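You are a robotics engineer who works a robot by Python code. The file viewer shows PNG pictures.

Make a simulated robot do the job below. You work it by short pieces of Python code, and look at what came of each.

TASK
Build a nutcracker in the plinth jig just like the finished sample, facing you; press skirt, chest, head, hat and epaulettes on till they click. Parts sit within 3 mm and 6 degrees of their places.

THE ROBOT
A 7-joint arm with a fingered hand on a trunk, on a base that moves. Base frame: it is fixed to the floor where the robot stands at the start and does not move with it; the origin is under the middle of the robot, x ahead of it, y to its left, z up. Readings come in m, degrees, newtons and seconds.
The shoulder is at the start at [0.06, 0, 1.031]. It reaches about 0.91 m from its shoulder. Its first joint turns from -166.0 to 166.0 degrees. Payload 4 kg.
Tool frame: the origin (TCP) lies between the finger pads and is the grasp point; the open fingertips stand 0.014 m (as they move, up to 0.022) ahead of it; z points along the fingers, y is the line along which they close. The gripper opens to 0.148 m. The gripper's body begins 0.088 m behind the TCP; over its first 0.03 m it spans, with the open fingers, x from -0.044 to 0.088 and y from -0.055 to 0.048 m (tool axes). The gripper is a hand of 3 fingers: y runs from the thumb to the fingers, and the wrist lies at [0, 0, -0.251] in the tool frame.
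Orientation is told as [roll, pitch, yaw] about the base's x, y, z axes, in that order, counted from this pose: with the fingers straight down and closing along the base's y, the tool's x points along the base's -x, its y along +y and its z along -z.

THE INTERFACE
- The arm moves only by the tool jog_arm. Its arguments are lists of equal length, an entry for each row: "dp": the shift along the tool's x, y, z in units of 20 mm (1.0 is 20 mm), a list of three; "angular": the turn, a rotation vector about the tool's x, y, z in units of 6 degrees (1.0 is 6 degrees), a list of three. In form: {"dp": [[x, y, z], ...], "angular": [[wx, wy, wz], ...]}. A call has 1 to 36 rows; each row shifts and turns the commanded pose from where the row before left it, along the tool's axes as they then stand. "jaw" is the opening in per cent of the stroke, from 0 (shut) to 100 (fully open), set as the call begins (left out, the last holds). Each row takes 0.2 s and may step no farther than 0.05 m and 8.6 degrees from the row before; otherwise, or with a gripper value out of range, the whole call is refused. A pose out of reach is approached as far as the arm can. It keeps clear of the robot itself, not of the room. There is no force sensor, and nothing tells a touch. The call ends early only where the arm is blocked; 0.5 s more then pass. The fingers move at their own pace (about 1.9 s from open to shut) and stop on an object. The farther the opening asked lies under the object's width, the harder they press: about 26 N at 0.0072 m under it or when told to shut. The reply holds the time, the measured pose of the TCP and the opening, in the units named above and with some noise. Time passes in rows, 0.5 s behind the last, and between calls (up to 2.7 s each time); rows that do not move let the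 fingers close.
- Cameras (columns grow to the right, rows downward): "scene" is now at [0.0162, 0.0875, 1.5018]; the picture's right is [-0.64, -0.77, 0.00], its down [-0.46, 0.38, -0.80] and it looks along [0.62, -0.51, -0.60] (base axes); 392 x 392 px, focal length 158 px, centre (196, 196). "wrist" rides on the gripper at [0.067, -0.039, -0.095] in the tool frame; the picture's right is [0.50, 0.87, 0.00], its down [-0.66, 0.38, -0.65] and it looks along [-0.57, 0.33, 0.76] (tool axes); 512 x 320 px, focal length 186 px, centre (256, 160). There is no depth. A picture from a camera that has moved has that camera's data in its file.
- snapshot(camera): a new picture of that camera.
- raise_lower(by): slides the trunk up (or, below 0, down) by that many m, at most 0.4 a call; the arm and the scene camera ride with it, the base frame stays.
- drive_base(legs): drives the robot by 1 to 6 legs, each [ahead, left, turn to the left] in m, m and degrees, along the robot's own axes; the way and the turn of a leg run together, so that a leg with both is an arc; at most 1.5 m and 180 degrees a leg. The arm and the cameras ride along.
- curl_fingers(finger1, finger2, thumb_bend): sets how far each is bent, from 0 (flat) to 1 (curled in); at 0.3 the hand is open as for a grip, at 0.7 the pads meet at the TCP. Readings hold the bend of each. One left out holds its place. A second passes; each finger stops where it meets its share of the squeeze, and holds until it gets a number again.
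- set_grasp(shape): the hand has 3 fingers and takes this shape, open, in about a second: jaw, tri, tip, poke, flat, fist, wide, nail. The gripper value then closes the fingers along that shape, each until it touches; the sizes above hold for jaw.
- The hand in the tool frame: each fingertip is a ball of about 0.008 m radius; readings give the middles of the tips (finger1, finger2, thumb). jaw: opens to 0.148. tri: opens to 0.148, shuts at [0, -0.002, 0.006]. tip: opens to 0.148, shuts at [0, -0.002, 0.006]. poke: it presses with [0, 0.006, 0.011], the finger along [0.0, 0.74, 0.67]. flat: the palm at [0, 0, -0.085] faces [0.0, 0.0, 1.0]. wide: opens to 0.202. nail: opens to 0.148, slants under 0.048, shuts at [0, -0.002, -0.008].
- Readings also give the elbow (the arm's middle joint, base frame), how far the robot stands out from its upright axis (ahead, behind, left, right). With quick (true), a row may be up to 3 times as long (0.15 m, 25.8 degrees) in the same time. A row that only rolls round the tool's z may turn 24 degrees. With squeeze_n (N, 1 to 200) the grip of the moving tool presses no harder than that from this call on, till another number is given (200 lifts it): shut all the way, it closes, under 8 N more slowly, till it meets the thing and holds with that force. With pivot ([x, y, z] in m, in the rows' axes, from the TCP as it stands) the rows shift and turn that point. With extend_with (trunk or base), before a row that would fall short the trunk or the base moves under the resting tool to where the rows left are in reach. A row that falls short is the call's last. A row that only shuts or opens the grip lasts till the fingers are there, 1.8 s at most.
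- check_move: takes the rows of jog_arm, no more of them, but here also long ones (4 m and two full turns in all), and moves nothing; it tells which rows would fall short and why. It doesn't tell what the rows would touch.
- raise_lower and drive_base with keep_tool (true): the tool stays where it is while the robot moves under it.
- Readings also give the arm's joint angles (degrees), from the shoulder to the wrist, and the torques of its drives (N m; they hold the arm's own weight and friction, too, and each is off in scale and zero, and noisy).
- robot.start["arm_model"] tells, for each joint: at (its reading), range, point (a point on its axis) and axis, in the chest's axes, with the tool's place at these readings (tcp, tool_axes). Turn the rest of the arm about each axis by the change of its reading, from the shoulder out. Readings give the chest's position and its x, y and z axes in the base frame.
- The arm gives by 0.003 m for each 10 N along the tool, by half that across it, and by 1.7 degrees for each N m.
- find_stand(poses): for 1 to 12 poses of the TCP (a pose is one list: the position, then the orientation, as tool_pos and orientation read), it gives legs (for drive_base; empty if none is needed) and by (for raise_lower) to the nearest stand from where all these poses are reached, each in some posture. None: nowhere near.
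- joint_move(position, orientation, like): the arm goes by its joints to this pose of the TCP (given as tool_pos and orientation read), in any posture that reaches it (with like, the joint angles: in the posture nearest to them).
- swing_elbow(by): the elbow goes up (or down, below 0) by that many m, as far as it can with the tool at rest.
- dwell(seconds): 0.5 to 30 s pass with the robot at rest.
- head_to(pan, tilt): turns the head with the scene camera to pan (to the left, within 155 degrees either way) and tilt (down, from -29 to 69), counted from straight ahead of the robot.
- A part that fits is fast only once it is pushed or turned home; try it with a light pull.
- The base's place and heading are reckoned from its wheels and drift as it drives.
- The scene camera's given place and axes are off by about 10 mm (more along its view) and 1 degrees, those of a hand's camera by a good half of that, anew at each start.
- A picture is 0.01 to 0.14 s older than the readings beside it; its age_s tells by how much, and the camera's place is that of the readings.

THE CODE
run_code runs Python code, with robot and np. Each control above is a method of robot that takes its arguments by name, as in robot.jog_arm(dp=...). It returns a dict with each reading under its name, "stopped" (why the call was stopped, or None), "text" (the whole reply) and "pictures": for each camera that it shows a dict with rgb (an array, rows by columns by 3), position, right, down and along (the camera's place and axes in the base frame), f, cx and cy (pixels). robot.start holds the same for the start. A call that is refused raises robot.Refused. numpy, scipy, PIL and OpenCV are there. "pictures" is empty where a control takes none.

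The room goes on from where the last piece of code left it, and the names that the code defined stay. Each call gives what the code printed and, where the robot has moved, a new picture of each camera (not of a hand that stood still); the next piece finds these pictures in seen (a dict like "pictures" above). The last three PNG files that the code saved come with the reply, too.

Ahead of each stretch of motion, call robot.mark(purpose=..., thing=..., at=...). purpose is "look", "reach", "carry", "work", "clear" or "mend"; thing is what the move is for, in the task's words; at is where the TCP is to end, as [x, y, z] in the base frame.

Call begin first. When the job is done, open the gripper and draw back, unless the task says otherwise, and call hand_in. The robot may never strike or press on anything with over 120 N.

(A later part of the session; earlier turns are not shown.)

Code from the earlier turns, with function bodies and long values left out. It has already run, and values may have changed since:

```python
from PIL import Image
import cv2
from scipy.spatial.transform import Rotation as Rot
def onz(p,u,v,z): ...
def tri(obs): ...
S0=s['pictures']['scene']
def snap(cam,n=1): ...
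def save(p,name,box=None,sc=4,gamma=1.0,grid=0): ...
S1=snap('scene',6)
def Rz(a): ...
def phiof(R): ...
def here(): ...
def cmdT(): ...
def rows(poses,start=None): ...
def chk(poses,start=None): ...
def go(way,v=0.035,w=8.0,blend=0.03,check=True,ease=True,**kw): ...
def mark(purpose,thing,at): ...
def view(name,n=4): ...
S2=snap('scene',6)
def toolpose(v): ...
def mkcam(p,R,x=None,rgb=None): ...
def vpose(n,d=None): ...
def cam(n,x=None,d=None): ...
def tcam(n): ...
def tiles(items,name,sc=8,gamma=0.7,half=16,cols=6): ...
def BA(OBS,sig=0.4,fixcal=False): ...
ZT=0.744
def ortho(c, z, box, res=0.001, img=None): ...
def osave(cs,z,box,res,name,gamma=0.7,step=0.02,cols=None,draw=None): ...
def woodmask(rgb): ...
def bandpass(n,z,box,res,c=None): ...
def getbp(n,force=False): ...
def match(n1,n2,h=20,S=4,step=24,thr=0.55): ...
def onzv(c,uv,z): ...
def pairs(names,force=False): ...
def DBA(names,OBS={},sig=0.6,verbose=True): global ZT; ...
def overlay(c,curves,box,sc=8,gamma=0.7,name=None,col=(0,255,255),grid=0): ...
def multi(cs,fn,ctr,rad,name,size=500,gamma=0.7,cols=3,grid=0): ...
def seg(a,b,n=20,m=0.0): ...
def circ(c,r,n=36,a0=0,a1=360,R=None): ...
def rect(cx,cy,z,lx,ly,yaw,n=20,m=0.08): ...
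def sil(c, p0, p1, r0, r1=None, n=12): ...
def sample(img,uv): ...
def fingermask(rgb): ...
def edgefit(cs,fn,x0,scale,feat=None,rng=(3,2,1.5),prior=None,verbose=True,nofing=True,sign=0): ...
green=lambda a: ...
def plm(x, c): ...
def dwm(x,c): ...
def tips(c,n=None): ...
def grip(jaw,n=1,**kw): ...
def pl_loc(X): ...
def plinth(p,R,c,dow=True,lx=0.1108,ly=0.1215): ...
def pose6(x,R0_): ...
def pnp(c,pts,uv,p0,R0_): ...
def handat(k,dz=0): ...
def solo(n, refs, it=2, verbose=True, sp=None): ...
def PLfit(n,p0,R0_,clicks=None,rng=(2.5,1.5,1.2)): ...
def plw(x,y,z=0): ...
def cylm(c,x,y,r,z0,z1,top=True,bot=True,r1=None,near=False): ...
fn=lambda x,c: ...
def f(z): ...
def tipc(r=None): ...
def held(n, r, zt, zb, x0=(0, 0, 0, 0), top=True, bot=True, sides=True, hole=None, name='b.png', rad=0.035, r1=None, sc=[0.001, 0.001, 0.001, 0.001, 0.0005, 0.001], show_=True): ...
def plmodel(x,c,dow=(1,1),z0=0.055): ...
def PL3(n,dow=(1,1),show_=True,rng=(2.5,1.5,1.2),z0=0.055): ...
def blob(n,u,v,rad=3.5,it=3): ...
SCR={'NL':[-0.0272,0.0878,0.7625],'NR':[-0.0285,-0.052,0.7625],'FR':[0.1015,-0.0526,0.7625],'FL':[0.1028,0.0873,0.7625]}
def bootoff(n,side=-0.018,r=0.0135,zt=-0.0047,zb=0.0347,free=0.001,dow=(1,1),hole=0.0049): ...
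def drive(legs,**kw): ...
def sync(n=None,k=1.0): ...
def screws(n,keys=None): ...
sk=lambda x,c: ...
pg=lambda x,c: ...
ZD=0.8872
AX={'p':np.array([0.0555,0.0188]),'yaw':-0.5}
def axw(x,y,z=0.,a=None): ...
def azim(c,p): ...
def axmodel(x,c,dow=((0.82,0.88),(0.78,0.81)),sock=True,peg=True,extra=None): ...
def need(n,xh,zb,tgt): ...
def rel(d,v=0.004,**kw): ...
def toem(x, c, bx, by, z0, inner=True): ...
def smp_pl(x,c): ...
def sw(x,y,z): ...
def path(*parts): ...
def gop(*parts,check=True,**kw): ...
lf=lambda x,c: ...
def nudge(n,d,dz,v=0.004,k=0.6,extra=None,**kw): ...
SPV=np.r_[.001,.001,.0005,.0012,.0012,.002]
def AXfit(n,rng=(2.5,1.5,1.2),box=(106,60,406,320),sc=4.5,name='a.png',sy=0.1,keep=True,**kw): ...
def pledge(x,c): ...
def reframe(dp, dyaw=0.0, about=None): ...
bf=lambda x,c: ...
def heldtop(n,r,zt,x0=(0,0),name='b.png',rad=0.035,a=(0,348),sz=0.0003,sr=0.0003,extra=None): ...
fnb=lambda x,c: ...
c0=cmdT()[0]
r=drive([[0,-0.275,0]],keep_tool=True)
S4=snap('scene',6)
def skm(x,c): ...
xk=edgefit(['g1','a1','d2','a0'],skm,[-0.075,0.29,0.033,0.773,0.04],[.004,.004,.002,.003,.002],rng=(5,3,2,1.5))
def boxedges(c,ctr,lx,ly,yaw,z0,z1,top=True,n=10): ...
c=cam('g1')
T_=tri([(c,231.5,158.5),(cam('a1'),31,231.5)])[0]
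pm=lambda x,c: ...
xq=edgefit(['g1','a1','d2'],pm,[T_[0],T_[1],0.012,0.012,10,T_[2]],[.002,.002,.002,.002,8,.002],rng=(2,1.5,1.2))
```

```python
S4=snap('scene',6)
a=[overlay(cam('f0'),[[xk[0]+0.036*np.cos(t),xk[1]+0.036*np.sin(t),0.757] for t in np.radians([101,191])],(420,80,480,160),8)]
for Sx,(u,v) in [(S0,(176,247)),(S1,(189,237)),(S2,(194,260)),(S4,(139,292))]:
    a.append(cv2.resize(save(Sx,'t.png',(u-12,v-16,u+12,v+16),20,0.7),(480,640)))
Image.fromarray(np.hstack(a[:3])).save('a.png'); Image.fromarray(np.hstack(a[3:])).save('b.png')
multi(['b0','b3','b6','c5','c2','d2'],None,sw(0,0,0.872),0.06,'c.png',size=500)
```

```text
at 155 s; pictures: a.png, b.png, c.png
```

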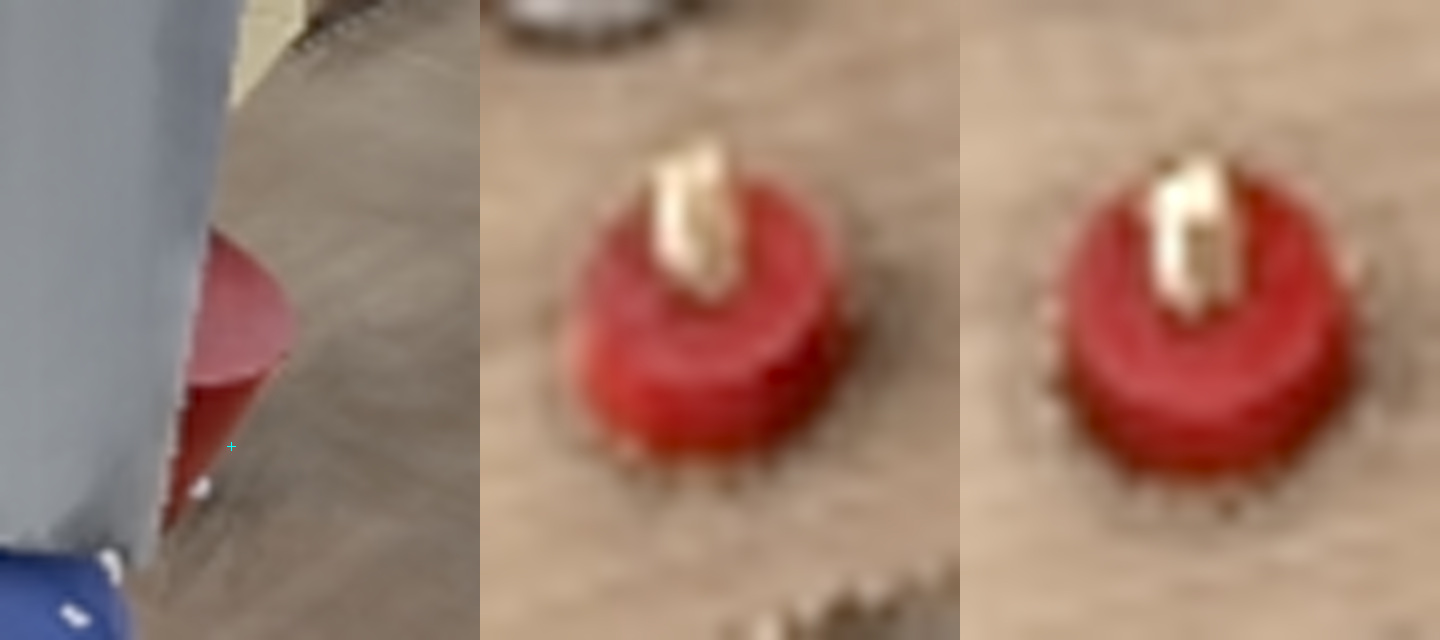

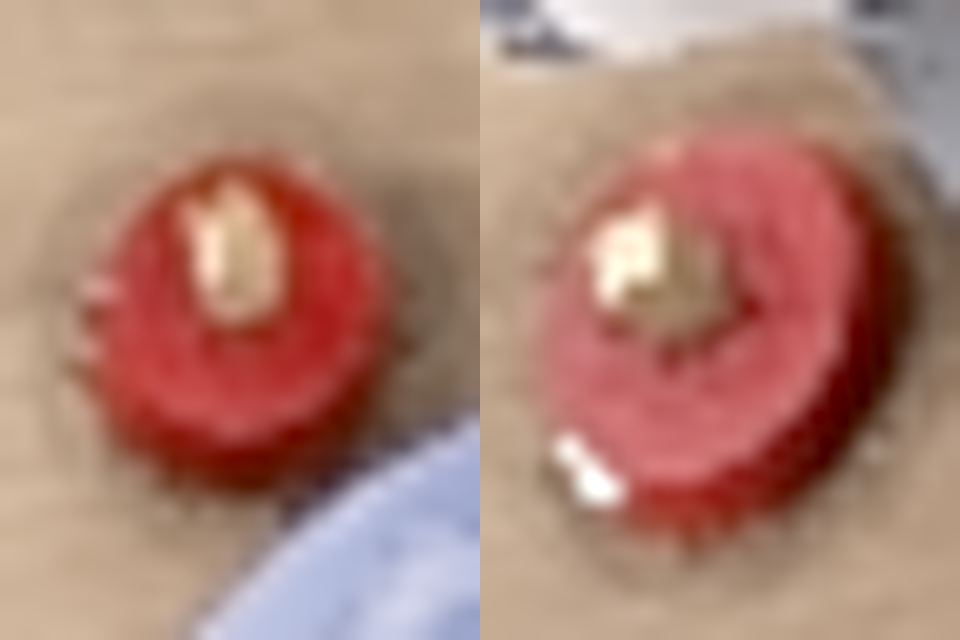

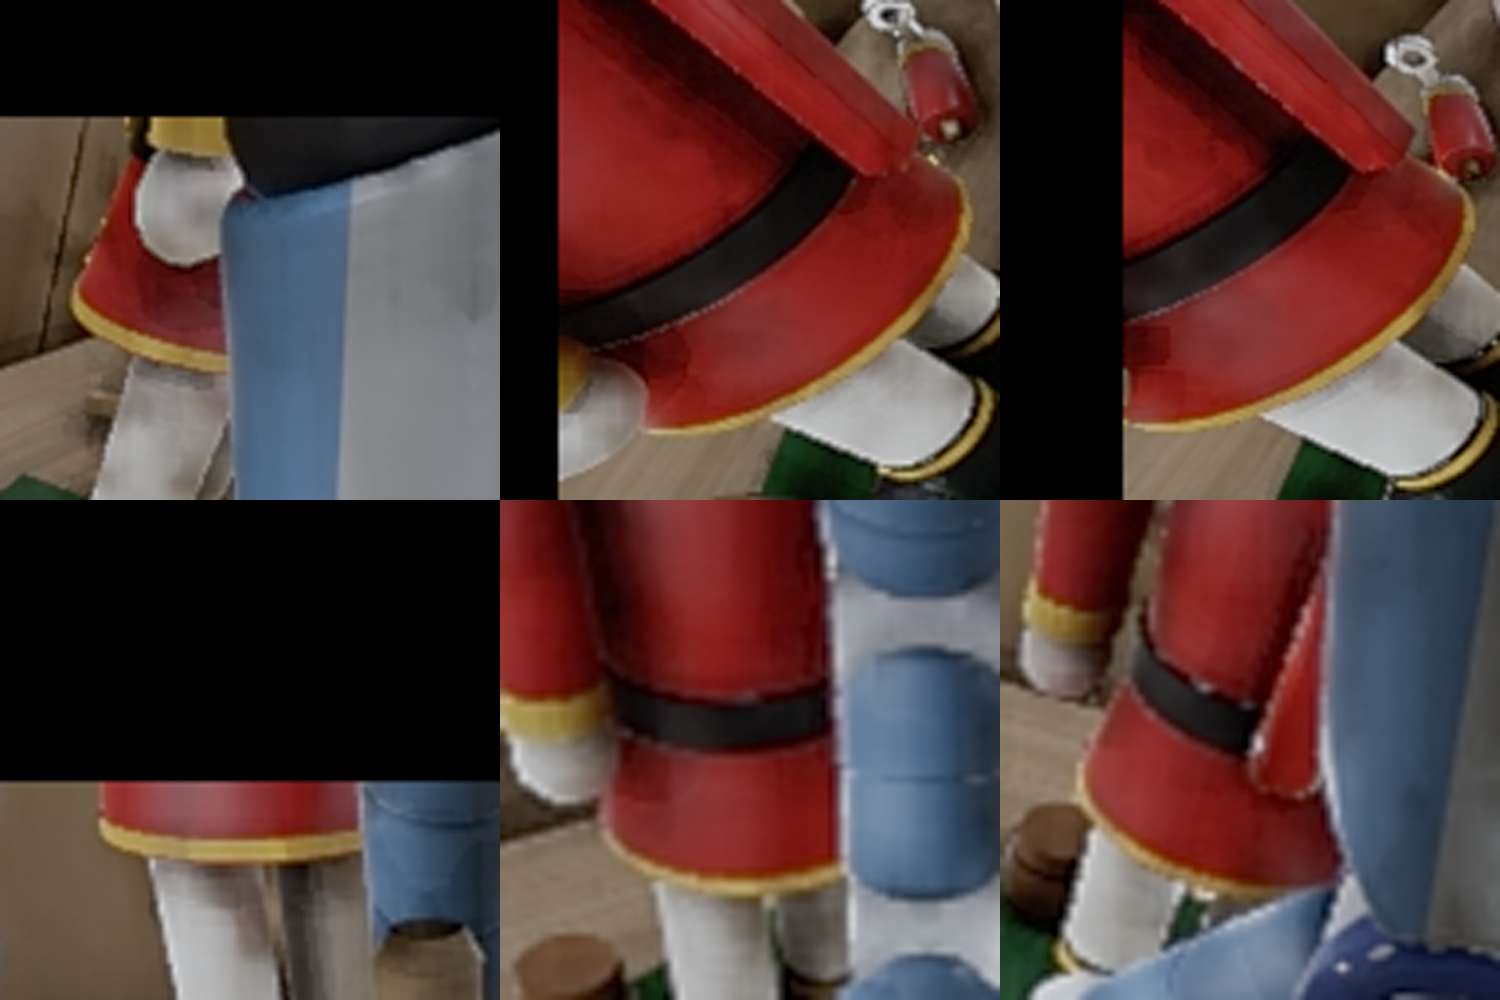

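```python
go([([-0.074,0.292,0.875],-10),([-0.074,0.292,0.845],-55)],v=0.03,w=8.3,blend=0.02); view('g2'); solo('g2',['a1','g1','d2','f0'],sp=SPV)
xk=edgefit(['g1','g2'],skm,xk,[.002,.002,.002,.002,.002],rng=(3,2,1.5))
xq=edgefit(['g1','g2'],pm,[xk[0],xk[1],0.013,0.013,11,0.819],[.001,.001,.002,.002,4,.002],rng=(2,1.5,1.2))
multi(['g2'],lambda c:skm(xk,c)+pm(xq,c),[xk[0],xk[1],0.78],0.055,'a.png',size=1000,grid=10)
overlay(cam('g2'),[],(0,0,512,320),3,name='b.png',grid=20)
```

```text
t 158.8 T [-0.0739  0.2913  0.8454] rpy [  0.1  -0.1 -85.1] phi -55.1 err mm [ 0.1 -0.7  0.4] deg [-0.09 -0.11 -0.14] w 0.1039 stop None
  q [-92.7, 41.1, -36.7, 118.4, 43.1, 34.6, 20.7] tau [0.16, -18.08, -2.02, -3.84, -0.03, 0.07, -0.06] bend [0.42, 0.42, 0.42]
g2 mount [ 0.068  -0.0375 -0.0932] [-37.13 -21.4   57.39] | vs cmd [ 0.0676 -0.0374 -0.0934] [-37.26 -21.49  57.52]
g2 matches [('a1', 71), ('g1', 75), ('d2', 44), ('f0', 22)] d [ 0.02 -0.78 -0.17] [-0.06  0.01  0.14] rms 0.27 pose [-0.0732  0.2911  0.8443]
fit [-0.074   0.2915  0.0331  0.7736  0.0383] sd [0.0001 0.0001 0.0001 0.0002 0.0001] rms 0.63
fit [-0.0743  0.2926  0.0145  0.013  10.1753  0.8187] sd [0.0001 0.0001 0.0001 0.0003 0.6145 0.0002] rms 0.38
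at 159 s; pictures: scene, wrist, a.png, b.png
```

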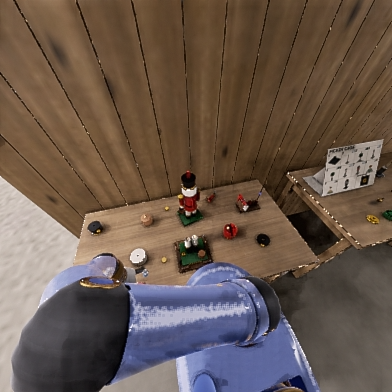

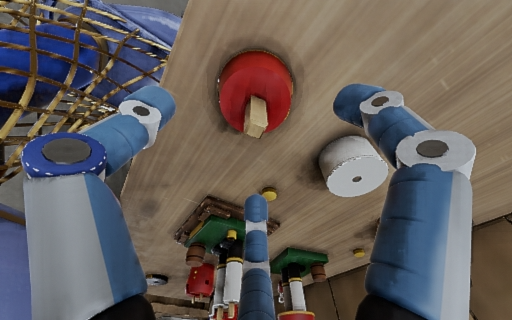

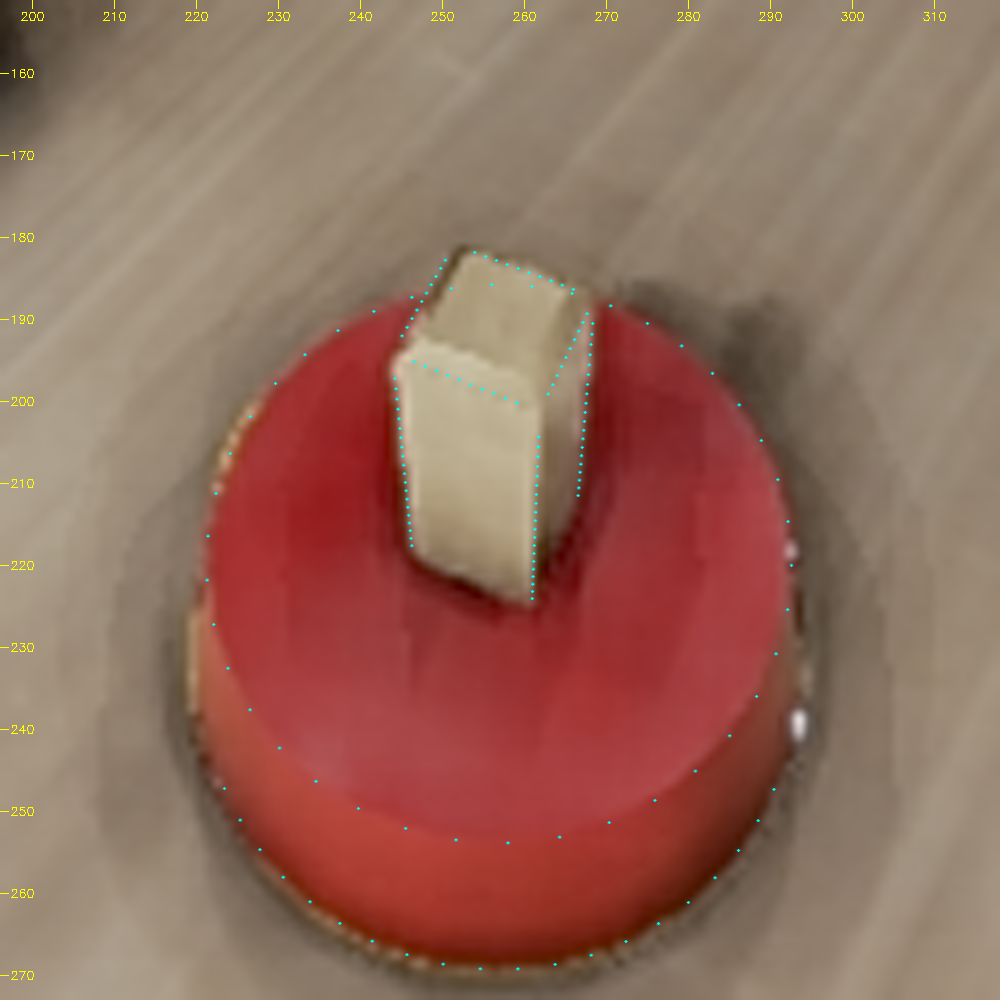

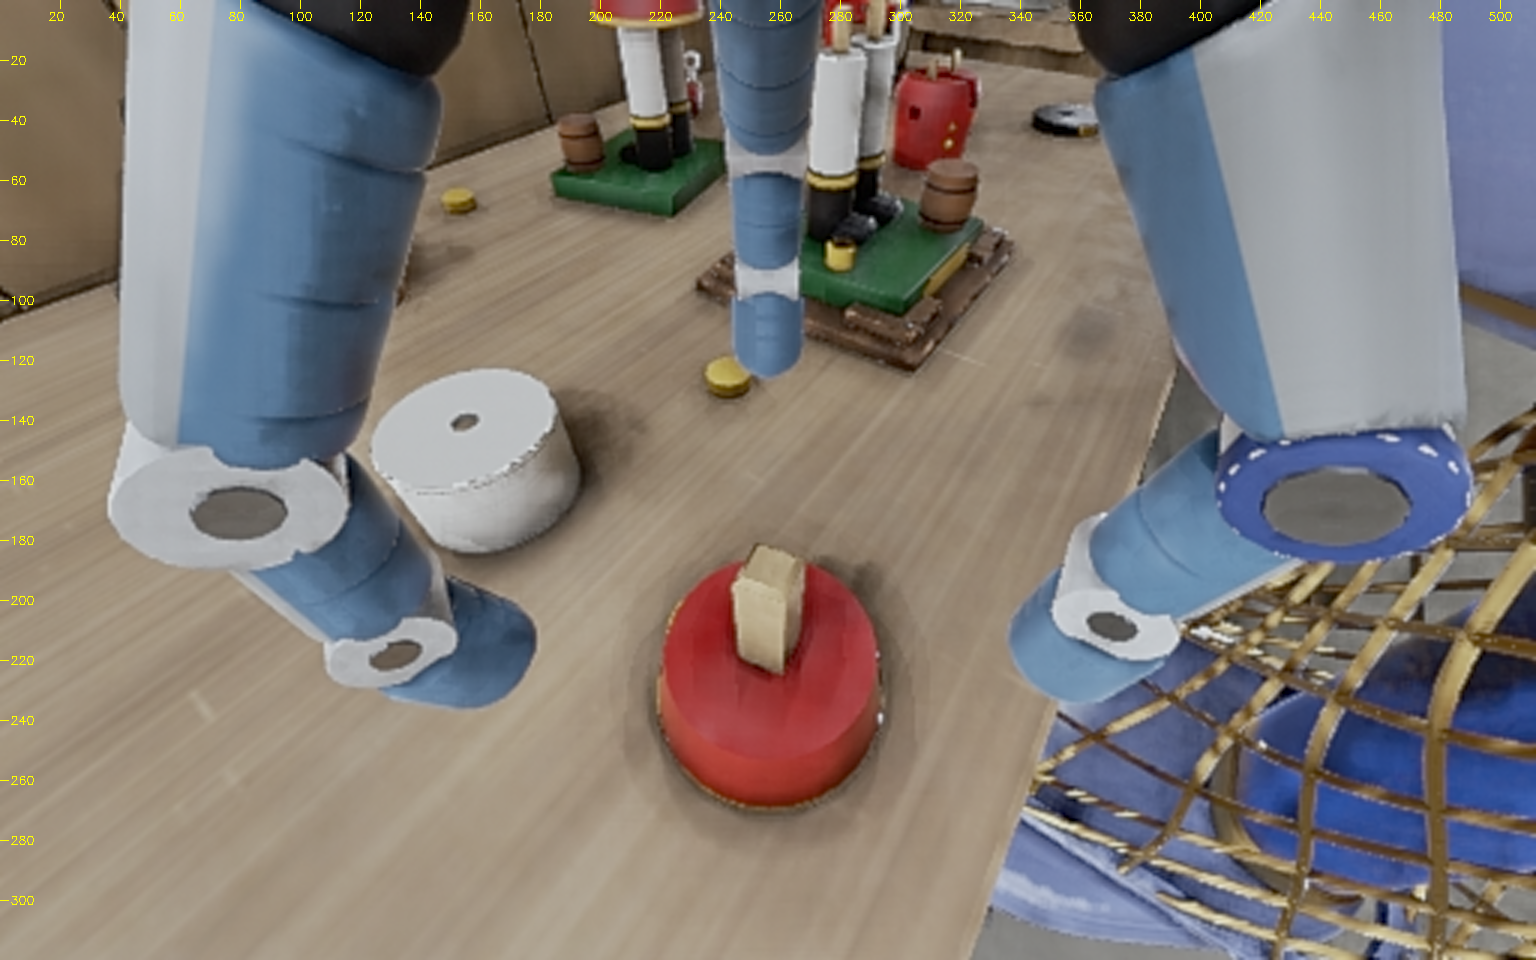

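```python
go([([-0.074,0.2915,0.805],-128)],v=0.02,w=8.3); view('g3'); solo('g3',['a1','g1','g2'],sp=SPV)
xk=edgefit(['g1','g2','g3'],skm,xk,[.002,.002,.002,.002,.002],rng=(3,2,1.5))
xq=edgefit(['g2','g3'],pm,[xk[0],xk[1],0.0135,0.0135,11,0.819],[.001,.001,.002,.002,4,.002],rng=(2,1.5,1.2))
multi(['g3'],lambda c:skm(xk,c)+pm(xq,c),[xk[0],xk[1],0.78],0.055,'a.png',size=1000,grid=10)
osave([cam('g2'),cam('g3')],0.8205,(-0.09,-0.058,0.276,0.308),0.00005,'b.png',step=0.005)
```

```text
t 161.5 T [-0.074   0.2912  0.8043] rpy [   0.3   -0.1 -158. ] phi -128.0 err mm [-0.  -0.3 -0.7] deg [-0.32 -0.02 -0.04] w 0.1039 stop None
  q [-99.7, 52.7, -45.7, 117.4, 63.2, 39.5, 78.8] tau [0.07, -18.61, -3.03, -2.99, 0.01, 0.1, -0.01] bend [0.42, 0.42, 0.42]
g3 mount [ 0.0688 -0.0417 -0.0942] [-37.   -21.35  57.36] | vs cmd [ 0.0688 -0.0419 -0.0932] [-37.32 -21.31  57.44]
g3 matches [('a1', 31), ('g1', 21), ('g2', 46)] d [ 0.25 -1.62  0.79] [0.04 0.01 0.15] rms 0.37 pose [-0.0735  0.2912  0.8047]
fit [-0.0739  0.2914  0.033   0.7735  0.0384] sd [0.0001 0.0001 0.0001 0.0001 0.0001] rms 0.62
fit [-0.0738  0.2917  0.0145  0.0141 11.166   0.8168] sd [0.     0.0001 0.0001 0.0001 0.3893 0.0001] rms 0.33
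at 161 s; pictures: scene, wrist, a.png, b.png
```

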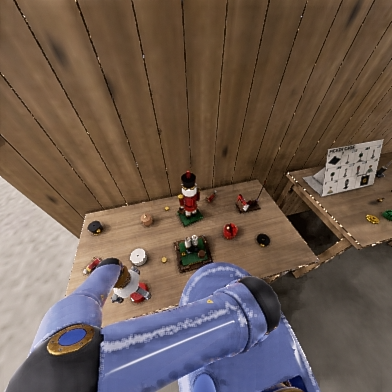

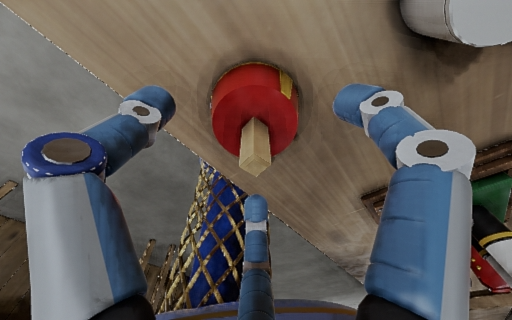

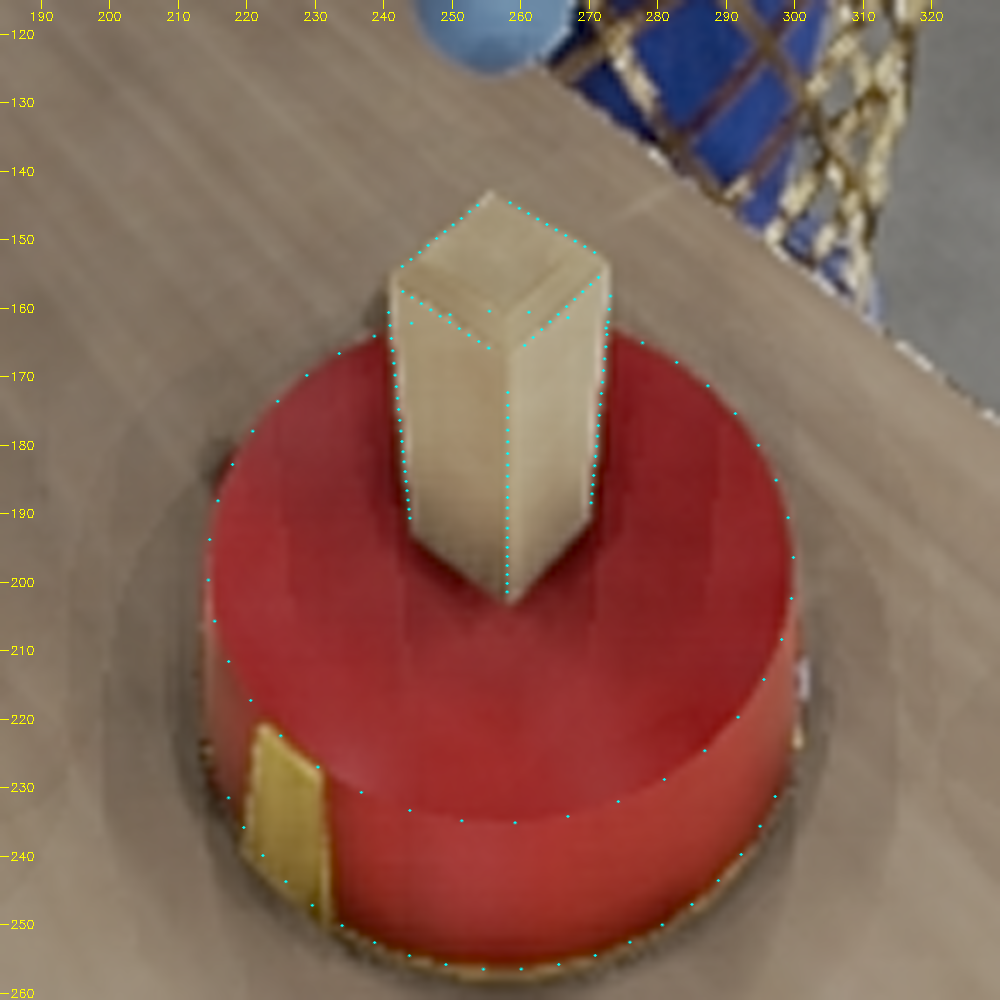

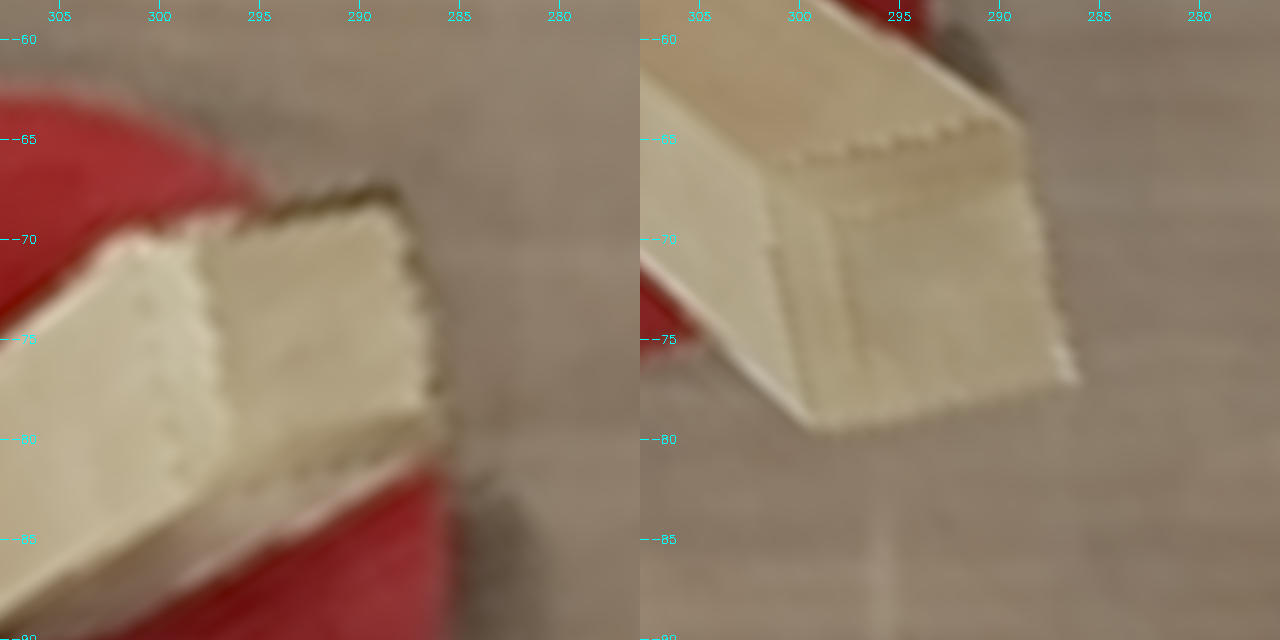

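```python
reframe([0,0],0.15,about=[0.03,0.0])
go([([-0.0742,0.2925,0.7678],-128)],v=0.015)
grip(0,squeeze_n=200); view('g4'); solo('g4',['a1','g2','g3'],sp=SPV); pt,Rt=vpose('g4'); print(tipc())
def skirt_local(c,p,R):
    # skirt frame: origin bottom centre, x = front, z up; curves seen from camera c
    cl={'position':R.T@(c['position']-p)}; a=azim(cl,[0,0])
    out=[circ([0,0,0.0312],0.033,48,0,352),circ([0,0,0.001],0.0384,16,a-35,a+35)]+boxedges(cl,np.zeros(2),0.0143,0.0143,0,0.0312,0.0745,top=False)
    return [q@R.T+p for q in out]
def heldfit(n,model,p0,R0_,sc=(.001,.001,.0004,1.5,1.5,1.5),name='b.png',rad=0.06,rng=(2.5,1.5,1.2),ctr=None):
    c=tcam(n); fn=lambda x,c:model(c,*pose6(x,R0_))
    x=edgefit([c],fn,np.r_[p0,0,0,0],sc,rng=rng)
    if name: multi([c],lambda c:fn(x,c),[0,0,0] if ctr is None else ctr,rad,name,size=900)
    return pose6(x,R0_)
hp,hR=heldfit('g4',skirt_local,Rt.T@(np.array([xk[0],xk[1],ZT])-pt),Rt.T@Rz(11))
print(pt+Rt@hp,Rot.from_matrix(Rt@hR).as_euler('xyz',degrees=True))
```

```text
t 162.7 T [-0.0735  0.2925  0.7665] rpy [   0.3   -0.1 -157.8] phi -127.8 err mm [ 0.7 -0.  -1.3] deg [-0.32 -0.02  0.21] w 0.1039 stop None
  q [-96.2, 56.9, -40.6, 115.6, 67.8, 36.0, 75.5] tau [0.19, -19.27, -2.74, -2.71, 0.09, -0.14, -0.06] bend [0.42, 0.42, 0.42]
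t 165.0 T [-0.0754  0.2946  0.7658] rpy [   0.2   -0.1 -157.8] phi -127.8 err mm [-1.2  2.1 -2. ] deg [-0.22  0.02  0.21] w 0.0639 stop None
  q [-96.1, 57.0, -40.5, 115.6, 67.9, 36.0, 75.5] tau [0.03, -20.75, -2.95, -2.31, -0.07, 0.07, -0.06] bend [0.53, 0.53, 0.53]
  tips [[0.0343, 0.0187, 0.004], [-0.0351, 0.0196, 0.0049], [-0.0001, -0.0386, 0.0048]]
g4 mount [ 0.0682 -0.0374 -0.0961] [-37.04 -21.38  57.4 ] | vs cmd [ 0.0679 -0.0404 -0.0938] [-37.3  -21.29  57.22]
g4 matches [('a1', 15), ('g2', 26), ('g3', 34)] d [ 1.27 -1.41  0.29] [-0.04  0.   -0.04] rms 0.43 pose [-0.0733  0.2928  0.7666]
(array([-0.0006,  0.0007]), np.float64(0.03930345244481361))
fit [-0.0006  0.0004  0.0244 -0.2633 -0.0329 -0.3491] sd [0.0001 0.0001 0.0002 0.1447 0.2622 0.2871] rms 0.42
[-0.0738  0.292   0.7422] [-0.2641 -0.016  11.3497]
at 165 s; pictures: scene, wrist, b.png
```

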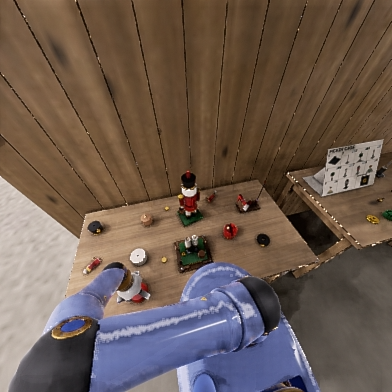

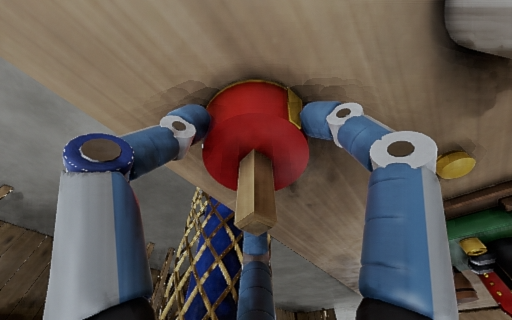

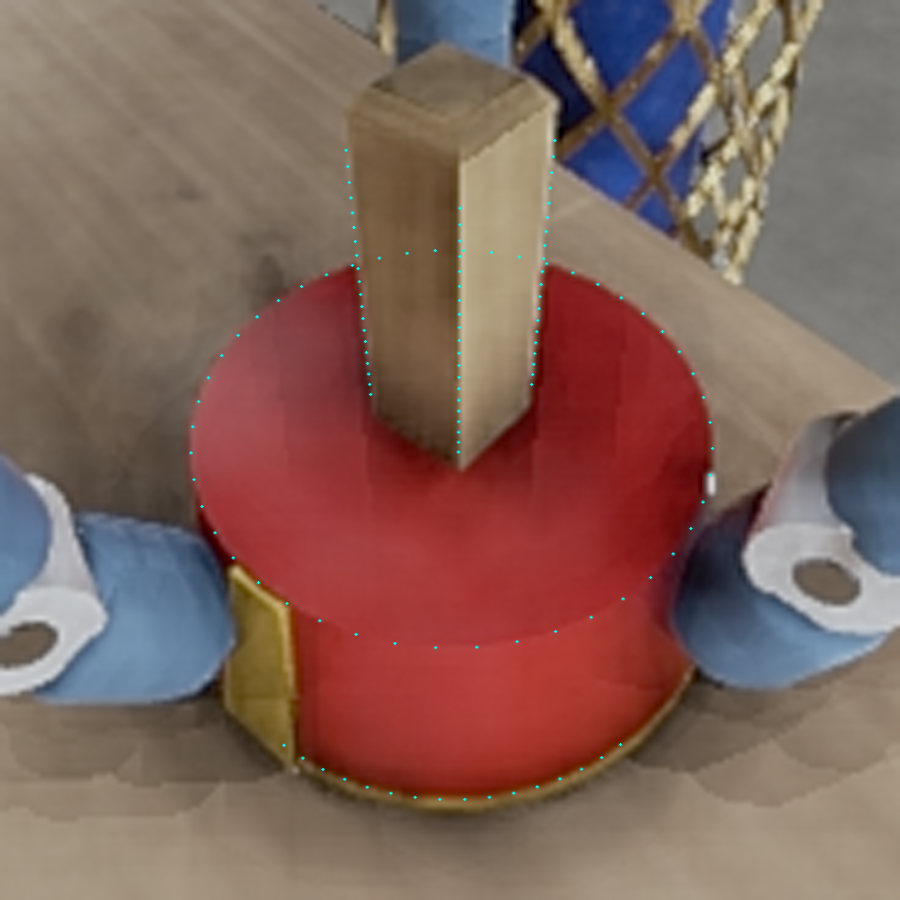

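```python
def toolfor(p,R,hp,hR):
    Rt=R@hR.T; return np.asarray(p)-Rt@hp,Rt
def partpose(n,hp,hR):
    pt,Rt=vpose(n); return pt+Rt@hp,Rt@hR
def report(n,hp,hR,tp,tR):
    p,R=partpose(n,hp,hR); rv=np.degrees(Rot.from_matrix(tR@R.T).as_rotvec())
    print('part at',p,'need mm',np.round((tp-p)*1e3,1),'deg',np.round(rv,2),'tips',tipc()); return tp-p,rv
AX['p']=np.array([0.0558,0.0182]); AX['yaw']=-0.75
tR=Rz(180+AX['yaw']); tp,Rt_=toolfor(axw(0,0,ZD+0.007),tR,hp,hR); print(tp,phiof(Rt_))
mark('carry','skirt',[tp[0],tp[1],0.893]); c0=cmdT()[0]
gop(([([c0[0],c0[1],0.85],-115),([0.0,0.2,0.94],-40),([tp[0],tp[1],0.945],Rt_)],dict(v=0.035,w=8.3,blend=0.03)),([(tp,Rt_)],dict(v=0.012)))
view('g5'); solo('g5',['a1','d2','a6','g0'],sp=SPV); screws('g5')
hp,hR=heldfit('g5',skirt_local,hp,hR)
overlay(cam('g5'),axmodel([*AX['p'],AX['yaw']],cam('g5'),dow=(None,None),peg=False)+[np.array(v) for v in SCR.values()]+[circ(axw(-0.055,-0.0378,0.8079),0.0151)],(106,60,406,320),4.5,name='a.png',grid=20)
d,rv=report('g5',hp,hR,axw(0,0,ZD),tR)
```

```text
[0.0552 0.0177 0.9187] 40.03289862993781
t 170.7 T [0.0548 0.0183 0.9188] rpy [-0.2 -0.5 10.1] phi 40.1 err mm [-0.4  0.7  0.1] deg [-0.13 -0.4   0.08] w 0.0638 stop None
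  q [-44.1, 18.0, -32.4, 133.2, 17.6, 32.3, -102.0] tau [-0.11, -13.58, -0.93, -4.41, -0.06, -0.03, -0.05] bend [0.53, 0.53, 0.53]
g5 mount [ 0.0649 -0.0384 -0.0956] [-36.85 -21.26  57.5 ] | vs cmd [ 0.0657 -0.0374 -0.0955] [-36.87 -21.65  57.27]
g5 matches [('a1', 53), ('d2', 78), ('a6', 61), ('g0', 37)] d [ 0.1  -0.62 -0.82] [-0.09  0.04 -0.08] rms 0.23 pose [0.0559 0.0181 0.9182]
NL [0.1 0.1] | FR [ 0.1 -0.8] | FL [1.2 7.3] | 
fit [-0.0004  0.0011  0.0247  0.5829  0.3215  0.3253] sd [0.0001 0.0001 0.0001 0.1174 0.1362 0.3707] rms 0.54
part at [0.0563 0.0192 0.8935] need mm [-0.5 -1.  -6.3] deg [0.87 0.09 0.4 ] tips (array([-0.0002,  0.0015]), np.float64(0.03933145025760333))
at 171 s; pictures: scene, wrist, b.png, a.png
```

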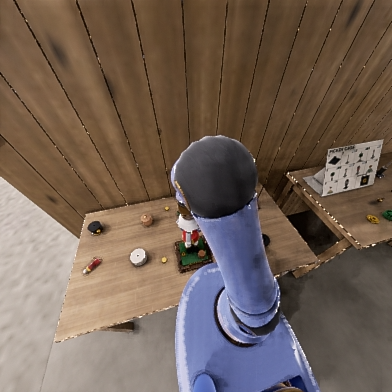

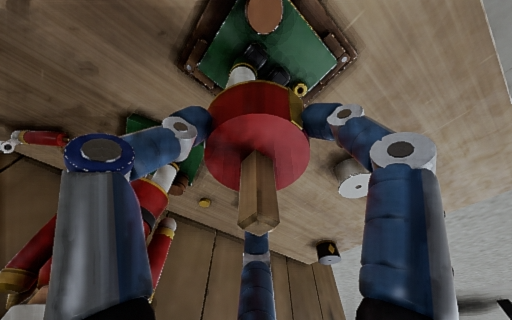

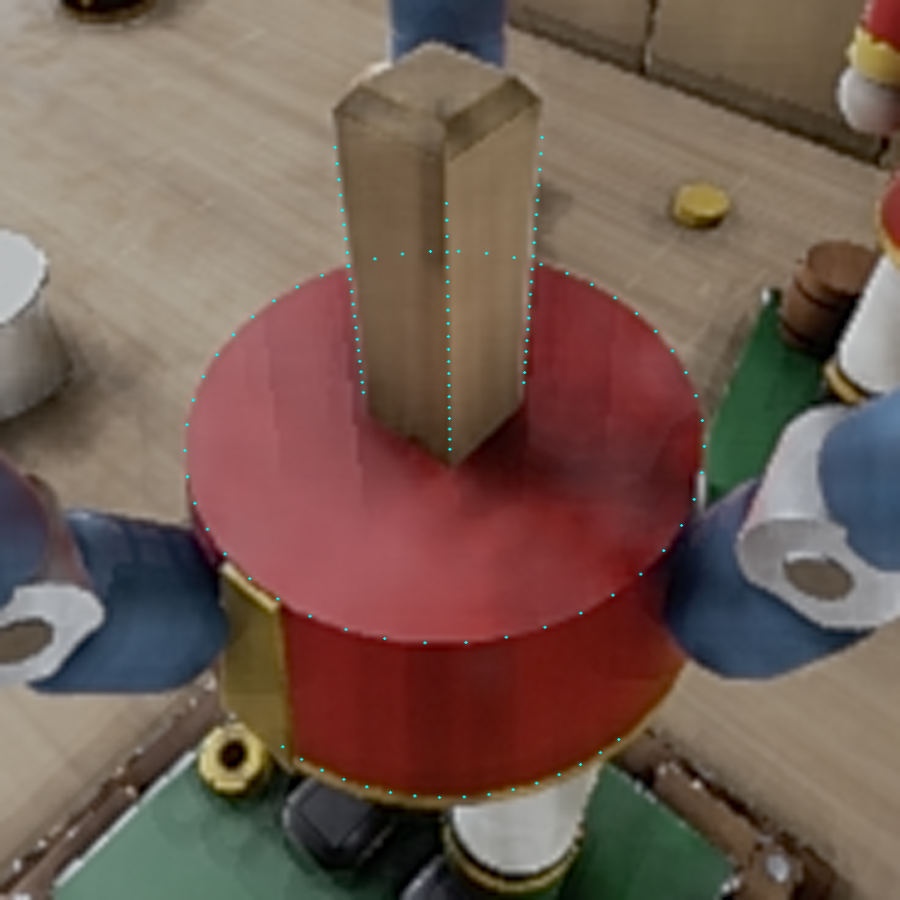

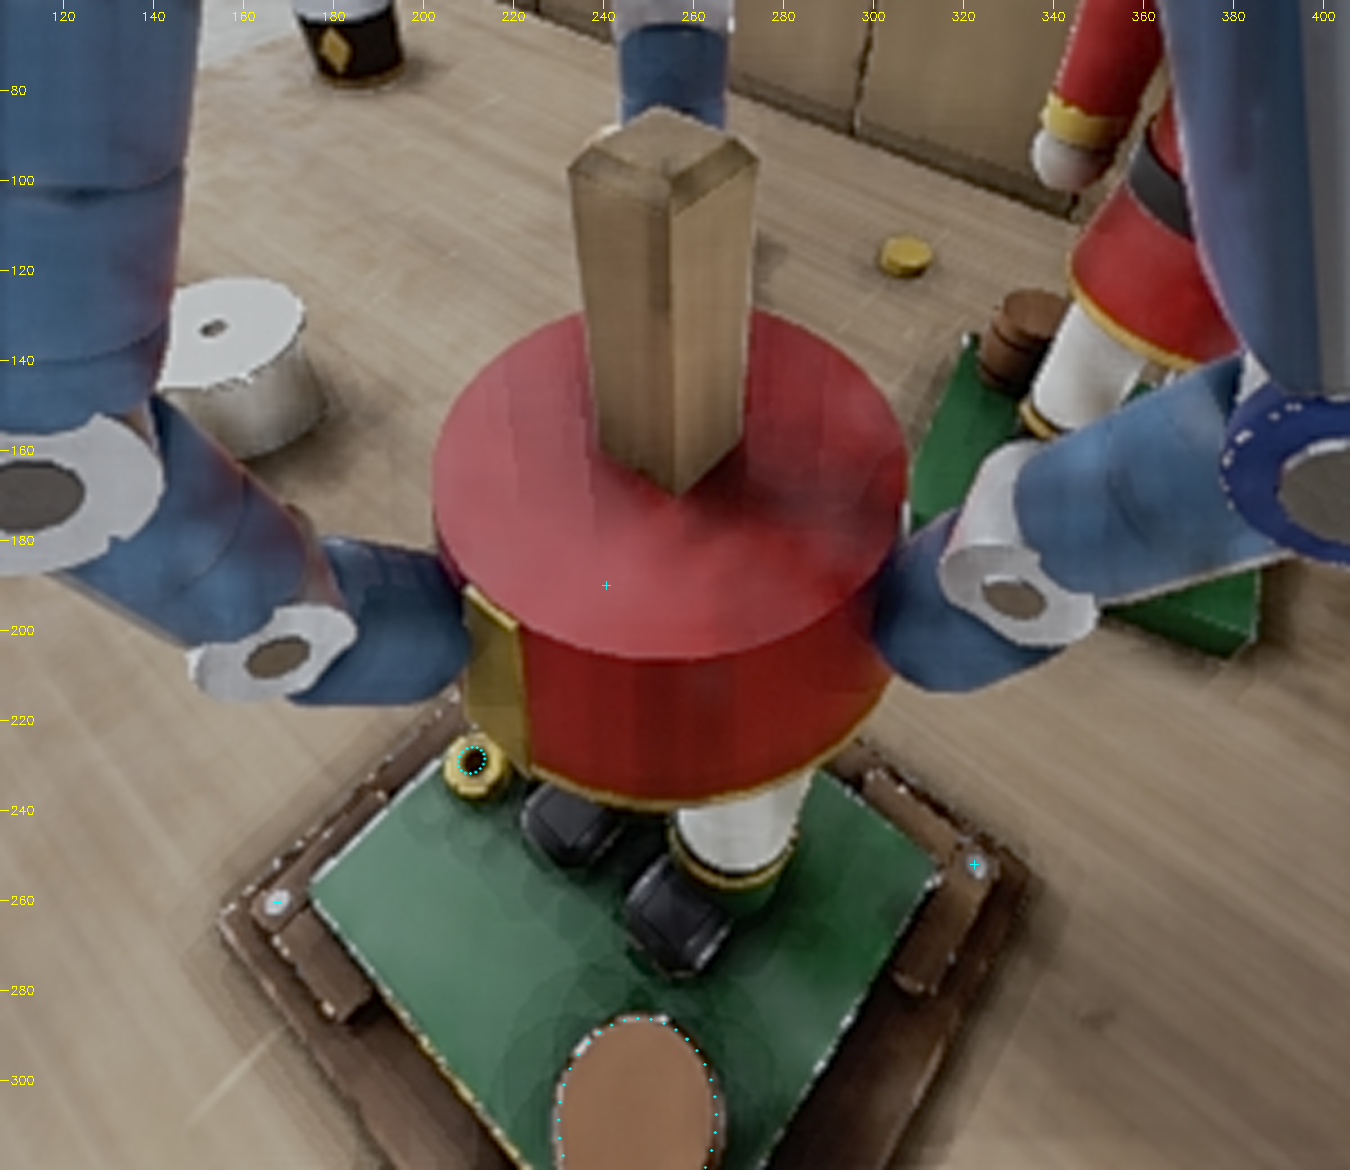

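```python
import inspect
print(AX,hp,hR, cmdT(), here())
overlay(cam('g5'),[],(0,0,512,320),2.5,name='a.png')
```

```text
{'p': array([0.0558, 0.0182]), 'yaw': -0.75} [-0.0004  0.0011  0.0247] [[ 0.9812  0.1926 -0.0079]
 [ 0.1927 -0.9812  0.0101]
 [-0.0058 -0.0114 -0.9999]] (array([0.0552, 0.0177, 0.9187]), array([[-0.9847, -0.1742,  0.0023],
       [-0.1742,  0.9847,  0.0003],
       [-0.0023, -0.    , -1.    ]])) (array([0.0548, 0.0183, 0.9188]), array([[-0.9844, -0.1755,  0.0092],
       [-0.1755,  0.9845, -0.0019],
       [-0.0087, -0.0035, -1.    ]]))
at 171 s; pictures: a.png
```

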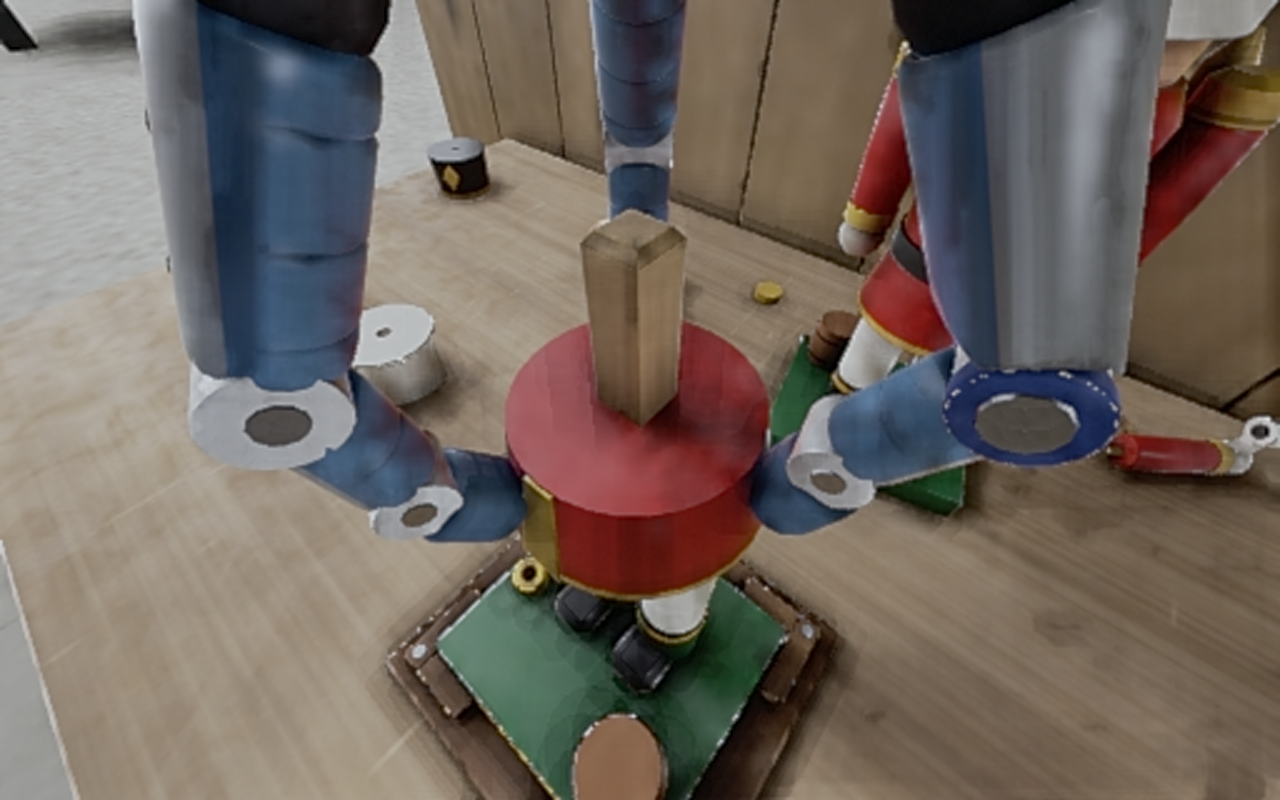

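```python
def servo(n,hp,hR,tp,tR,k=0.6,kr=0.3):
    # commanded tool pose that brings the held part to (tp,tR), from view n
    pt,Rt=vpose(n); pd,Rd=toolfor(tp,tR,hp,hR); c,cR=cmdT()
    e=pt-c; er=Rot.from_matrix(Rt@cR.T).as_rotvec()
    return pd-(1-k)*e, Rot.from_rotvec(-(1-kr)*er).as_matrix()@Rd
tR=Rz(180+AX['yaw'])
tp=axw(0,0,ZD)+[-0.0003,-0.0003,0]
p,R=servo('g5',hp,hR,tp,tR); print(p-cmdT()[0],np.degrees(Rot.from_matrix(R@cmdT()[1].T).as_rotvec()))
go([(p+[0,0,0.003],R),(p+[0,0,-0.005],R)],v=0.003,blend=0.0003)
view('g6'); solo('g6',['a1','a6','d2','c2','e3','g0'],sp=SPV)
hp2,hR2=heldfit('g6',skirt_local,hp,hR); print(hp2,np.degrees(Rot.from_matrix(hR2@hR.T).as_rotvec()))
report('g6',hp2,hR2,tp,tR)
```

```text
[-0.0003 -0.0014 -0.0066] [ 0.8023 -0.0012  0.3767]
t 172.1 T [0.0552 0.0182 0.9054] rpy [ 0.7 -0.3 10.5] phi 40.5 err mm [ 0.4  1.9 -1.6] deg [-0.08 -0.04  0.1 ] w 0.0638 stop None
  q [-40.8, 19.8, -29.9, 133.7, 20.8, 30.4, -106.2] tau [-0.22, -13.56, -0.79, -3.6, -0.09, 0.24, -0.05] bend [0.53, 0.53, 0.53]
g6 mount [ 0.0663 -0.0388 -0.0944] [-36.95 -21.32  57.43] | vs cmd [ 0.0655 -0.0369 -0.0928] [-36.89 -21.35  57.3 ]
g6 matches [('a1', 48), ('a6', 54), ('d2', 71), ('c2', 27), ('e3', 34), ('g0', 33)] d [ 0.14 -1.55  0.86] [-0.1  -0.05 -0.06] rms 0.25 pose [0.0558 0.0167 0.9059]
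fit [-0.0005  0.0013  0.0247 -0.0167 -0.03   -0.0545] sd [0.0001 0.0001 0.0001 0.1131 0.1353 0.369 ] rms 0.52
[-0.0005  0.0013  0.0247] [-0.0167 -0.03   -0.0545]
part at [0.0561 0.0183 0.8812] need mm [-0.6 -0.4  6. ] deg [-0.01 -0.1  -0.1 ] tips (array([-0.0002,  0.0015]), np.float64(0.03933145025760333))
at 172 s; pictures: scene, wrist, b.png
```

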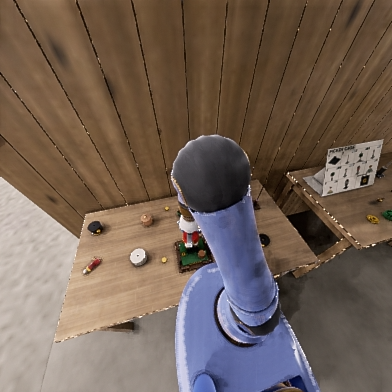

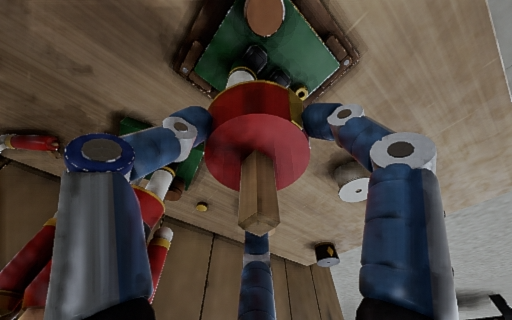

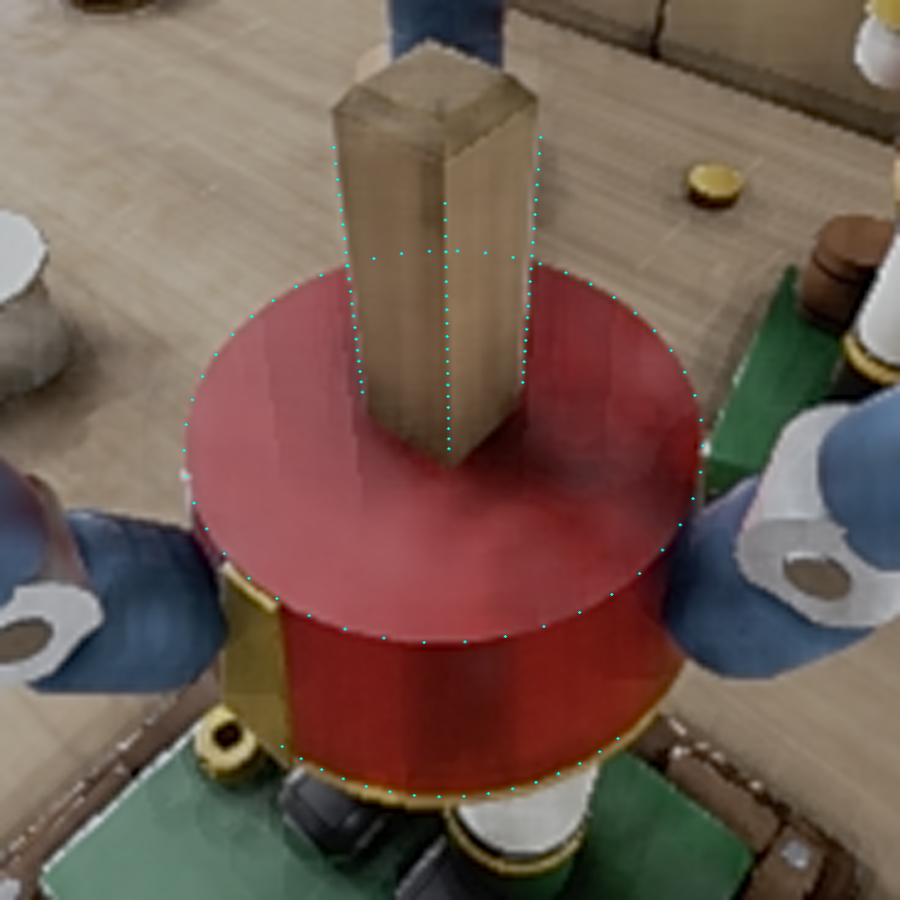

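```python
mark('work','skirt',[0.0555,0.0165,0.891])
rel([-0.0002,-0.0002,-0.0125],v=0.003)
view('g7'); solo('g7',['a1','a6','d2','c2','e3','g0'],sp=SPV)
hp2,hR2=heldfit('g7',skirt_local,hp,hR); print(hp2,np.degrees(Rot.from_matrix(hR2@hR.T).as_rotvec()))
report('g7',hp2,hR2,axw(0,0,0.868),tR)
```

```text
t 173.9 T [0.0549 0.0168 0.8946] rpy [ 0.7 -0.3 10.5] phi 40.5 err mm [0.3 0.8 0.1] deg [-0.08 -0.04  0.1 ] w 0.0638 stop None
  q [-41.0, 21.9, -30.3, 133.9, 24.4, 28.8, -109.5] tau [0.21, -13.51, -0.45, -3.61, -0.2, 0.29, 0.0] bend [0.53, 0.53, 0.53]
g7 mount [ 0.0665 -0.0384 -0.0947] [-36.98 -21.31  57.33] | vs cmd [ 0.0661 -0.0377 -0.0948] [-36.92 -21.33  57.2 ]
g7 matches [('a1', 48), ('a6', 54), ('d2', 76), ('c2', 31), ('e3', 39), ('g0', 37)] d [ 0.38 -0.37  0.18] [-0.07 -0.01 -0.08] rms 0.22 pose [0.0555 0.0167 0.8946]
fit [-0.0004  0.0013  0.0248  0.1233  0.0088 -0.3352] sd [0.0001 0.0001 0.0001 0.1119 0.1339 0.3774] rms 0.54
[-0.0004  0.0013  0.0248] [ 0.1233  0.0088 -0.3352]
part at [0.0558 0.0184 0.8698] need mm [ 0.  -0.2 -1.8] deg [ 0.1  -0.13 -0.41] tips (array([0.0002, 0.0013]), np.float64(0.03909204816395242))
at 174 s; pictures: scene, wrist, b.png
```

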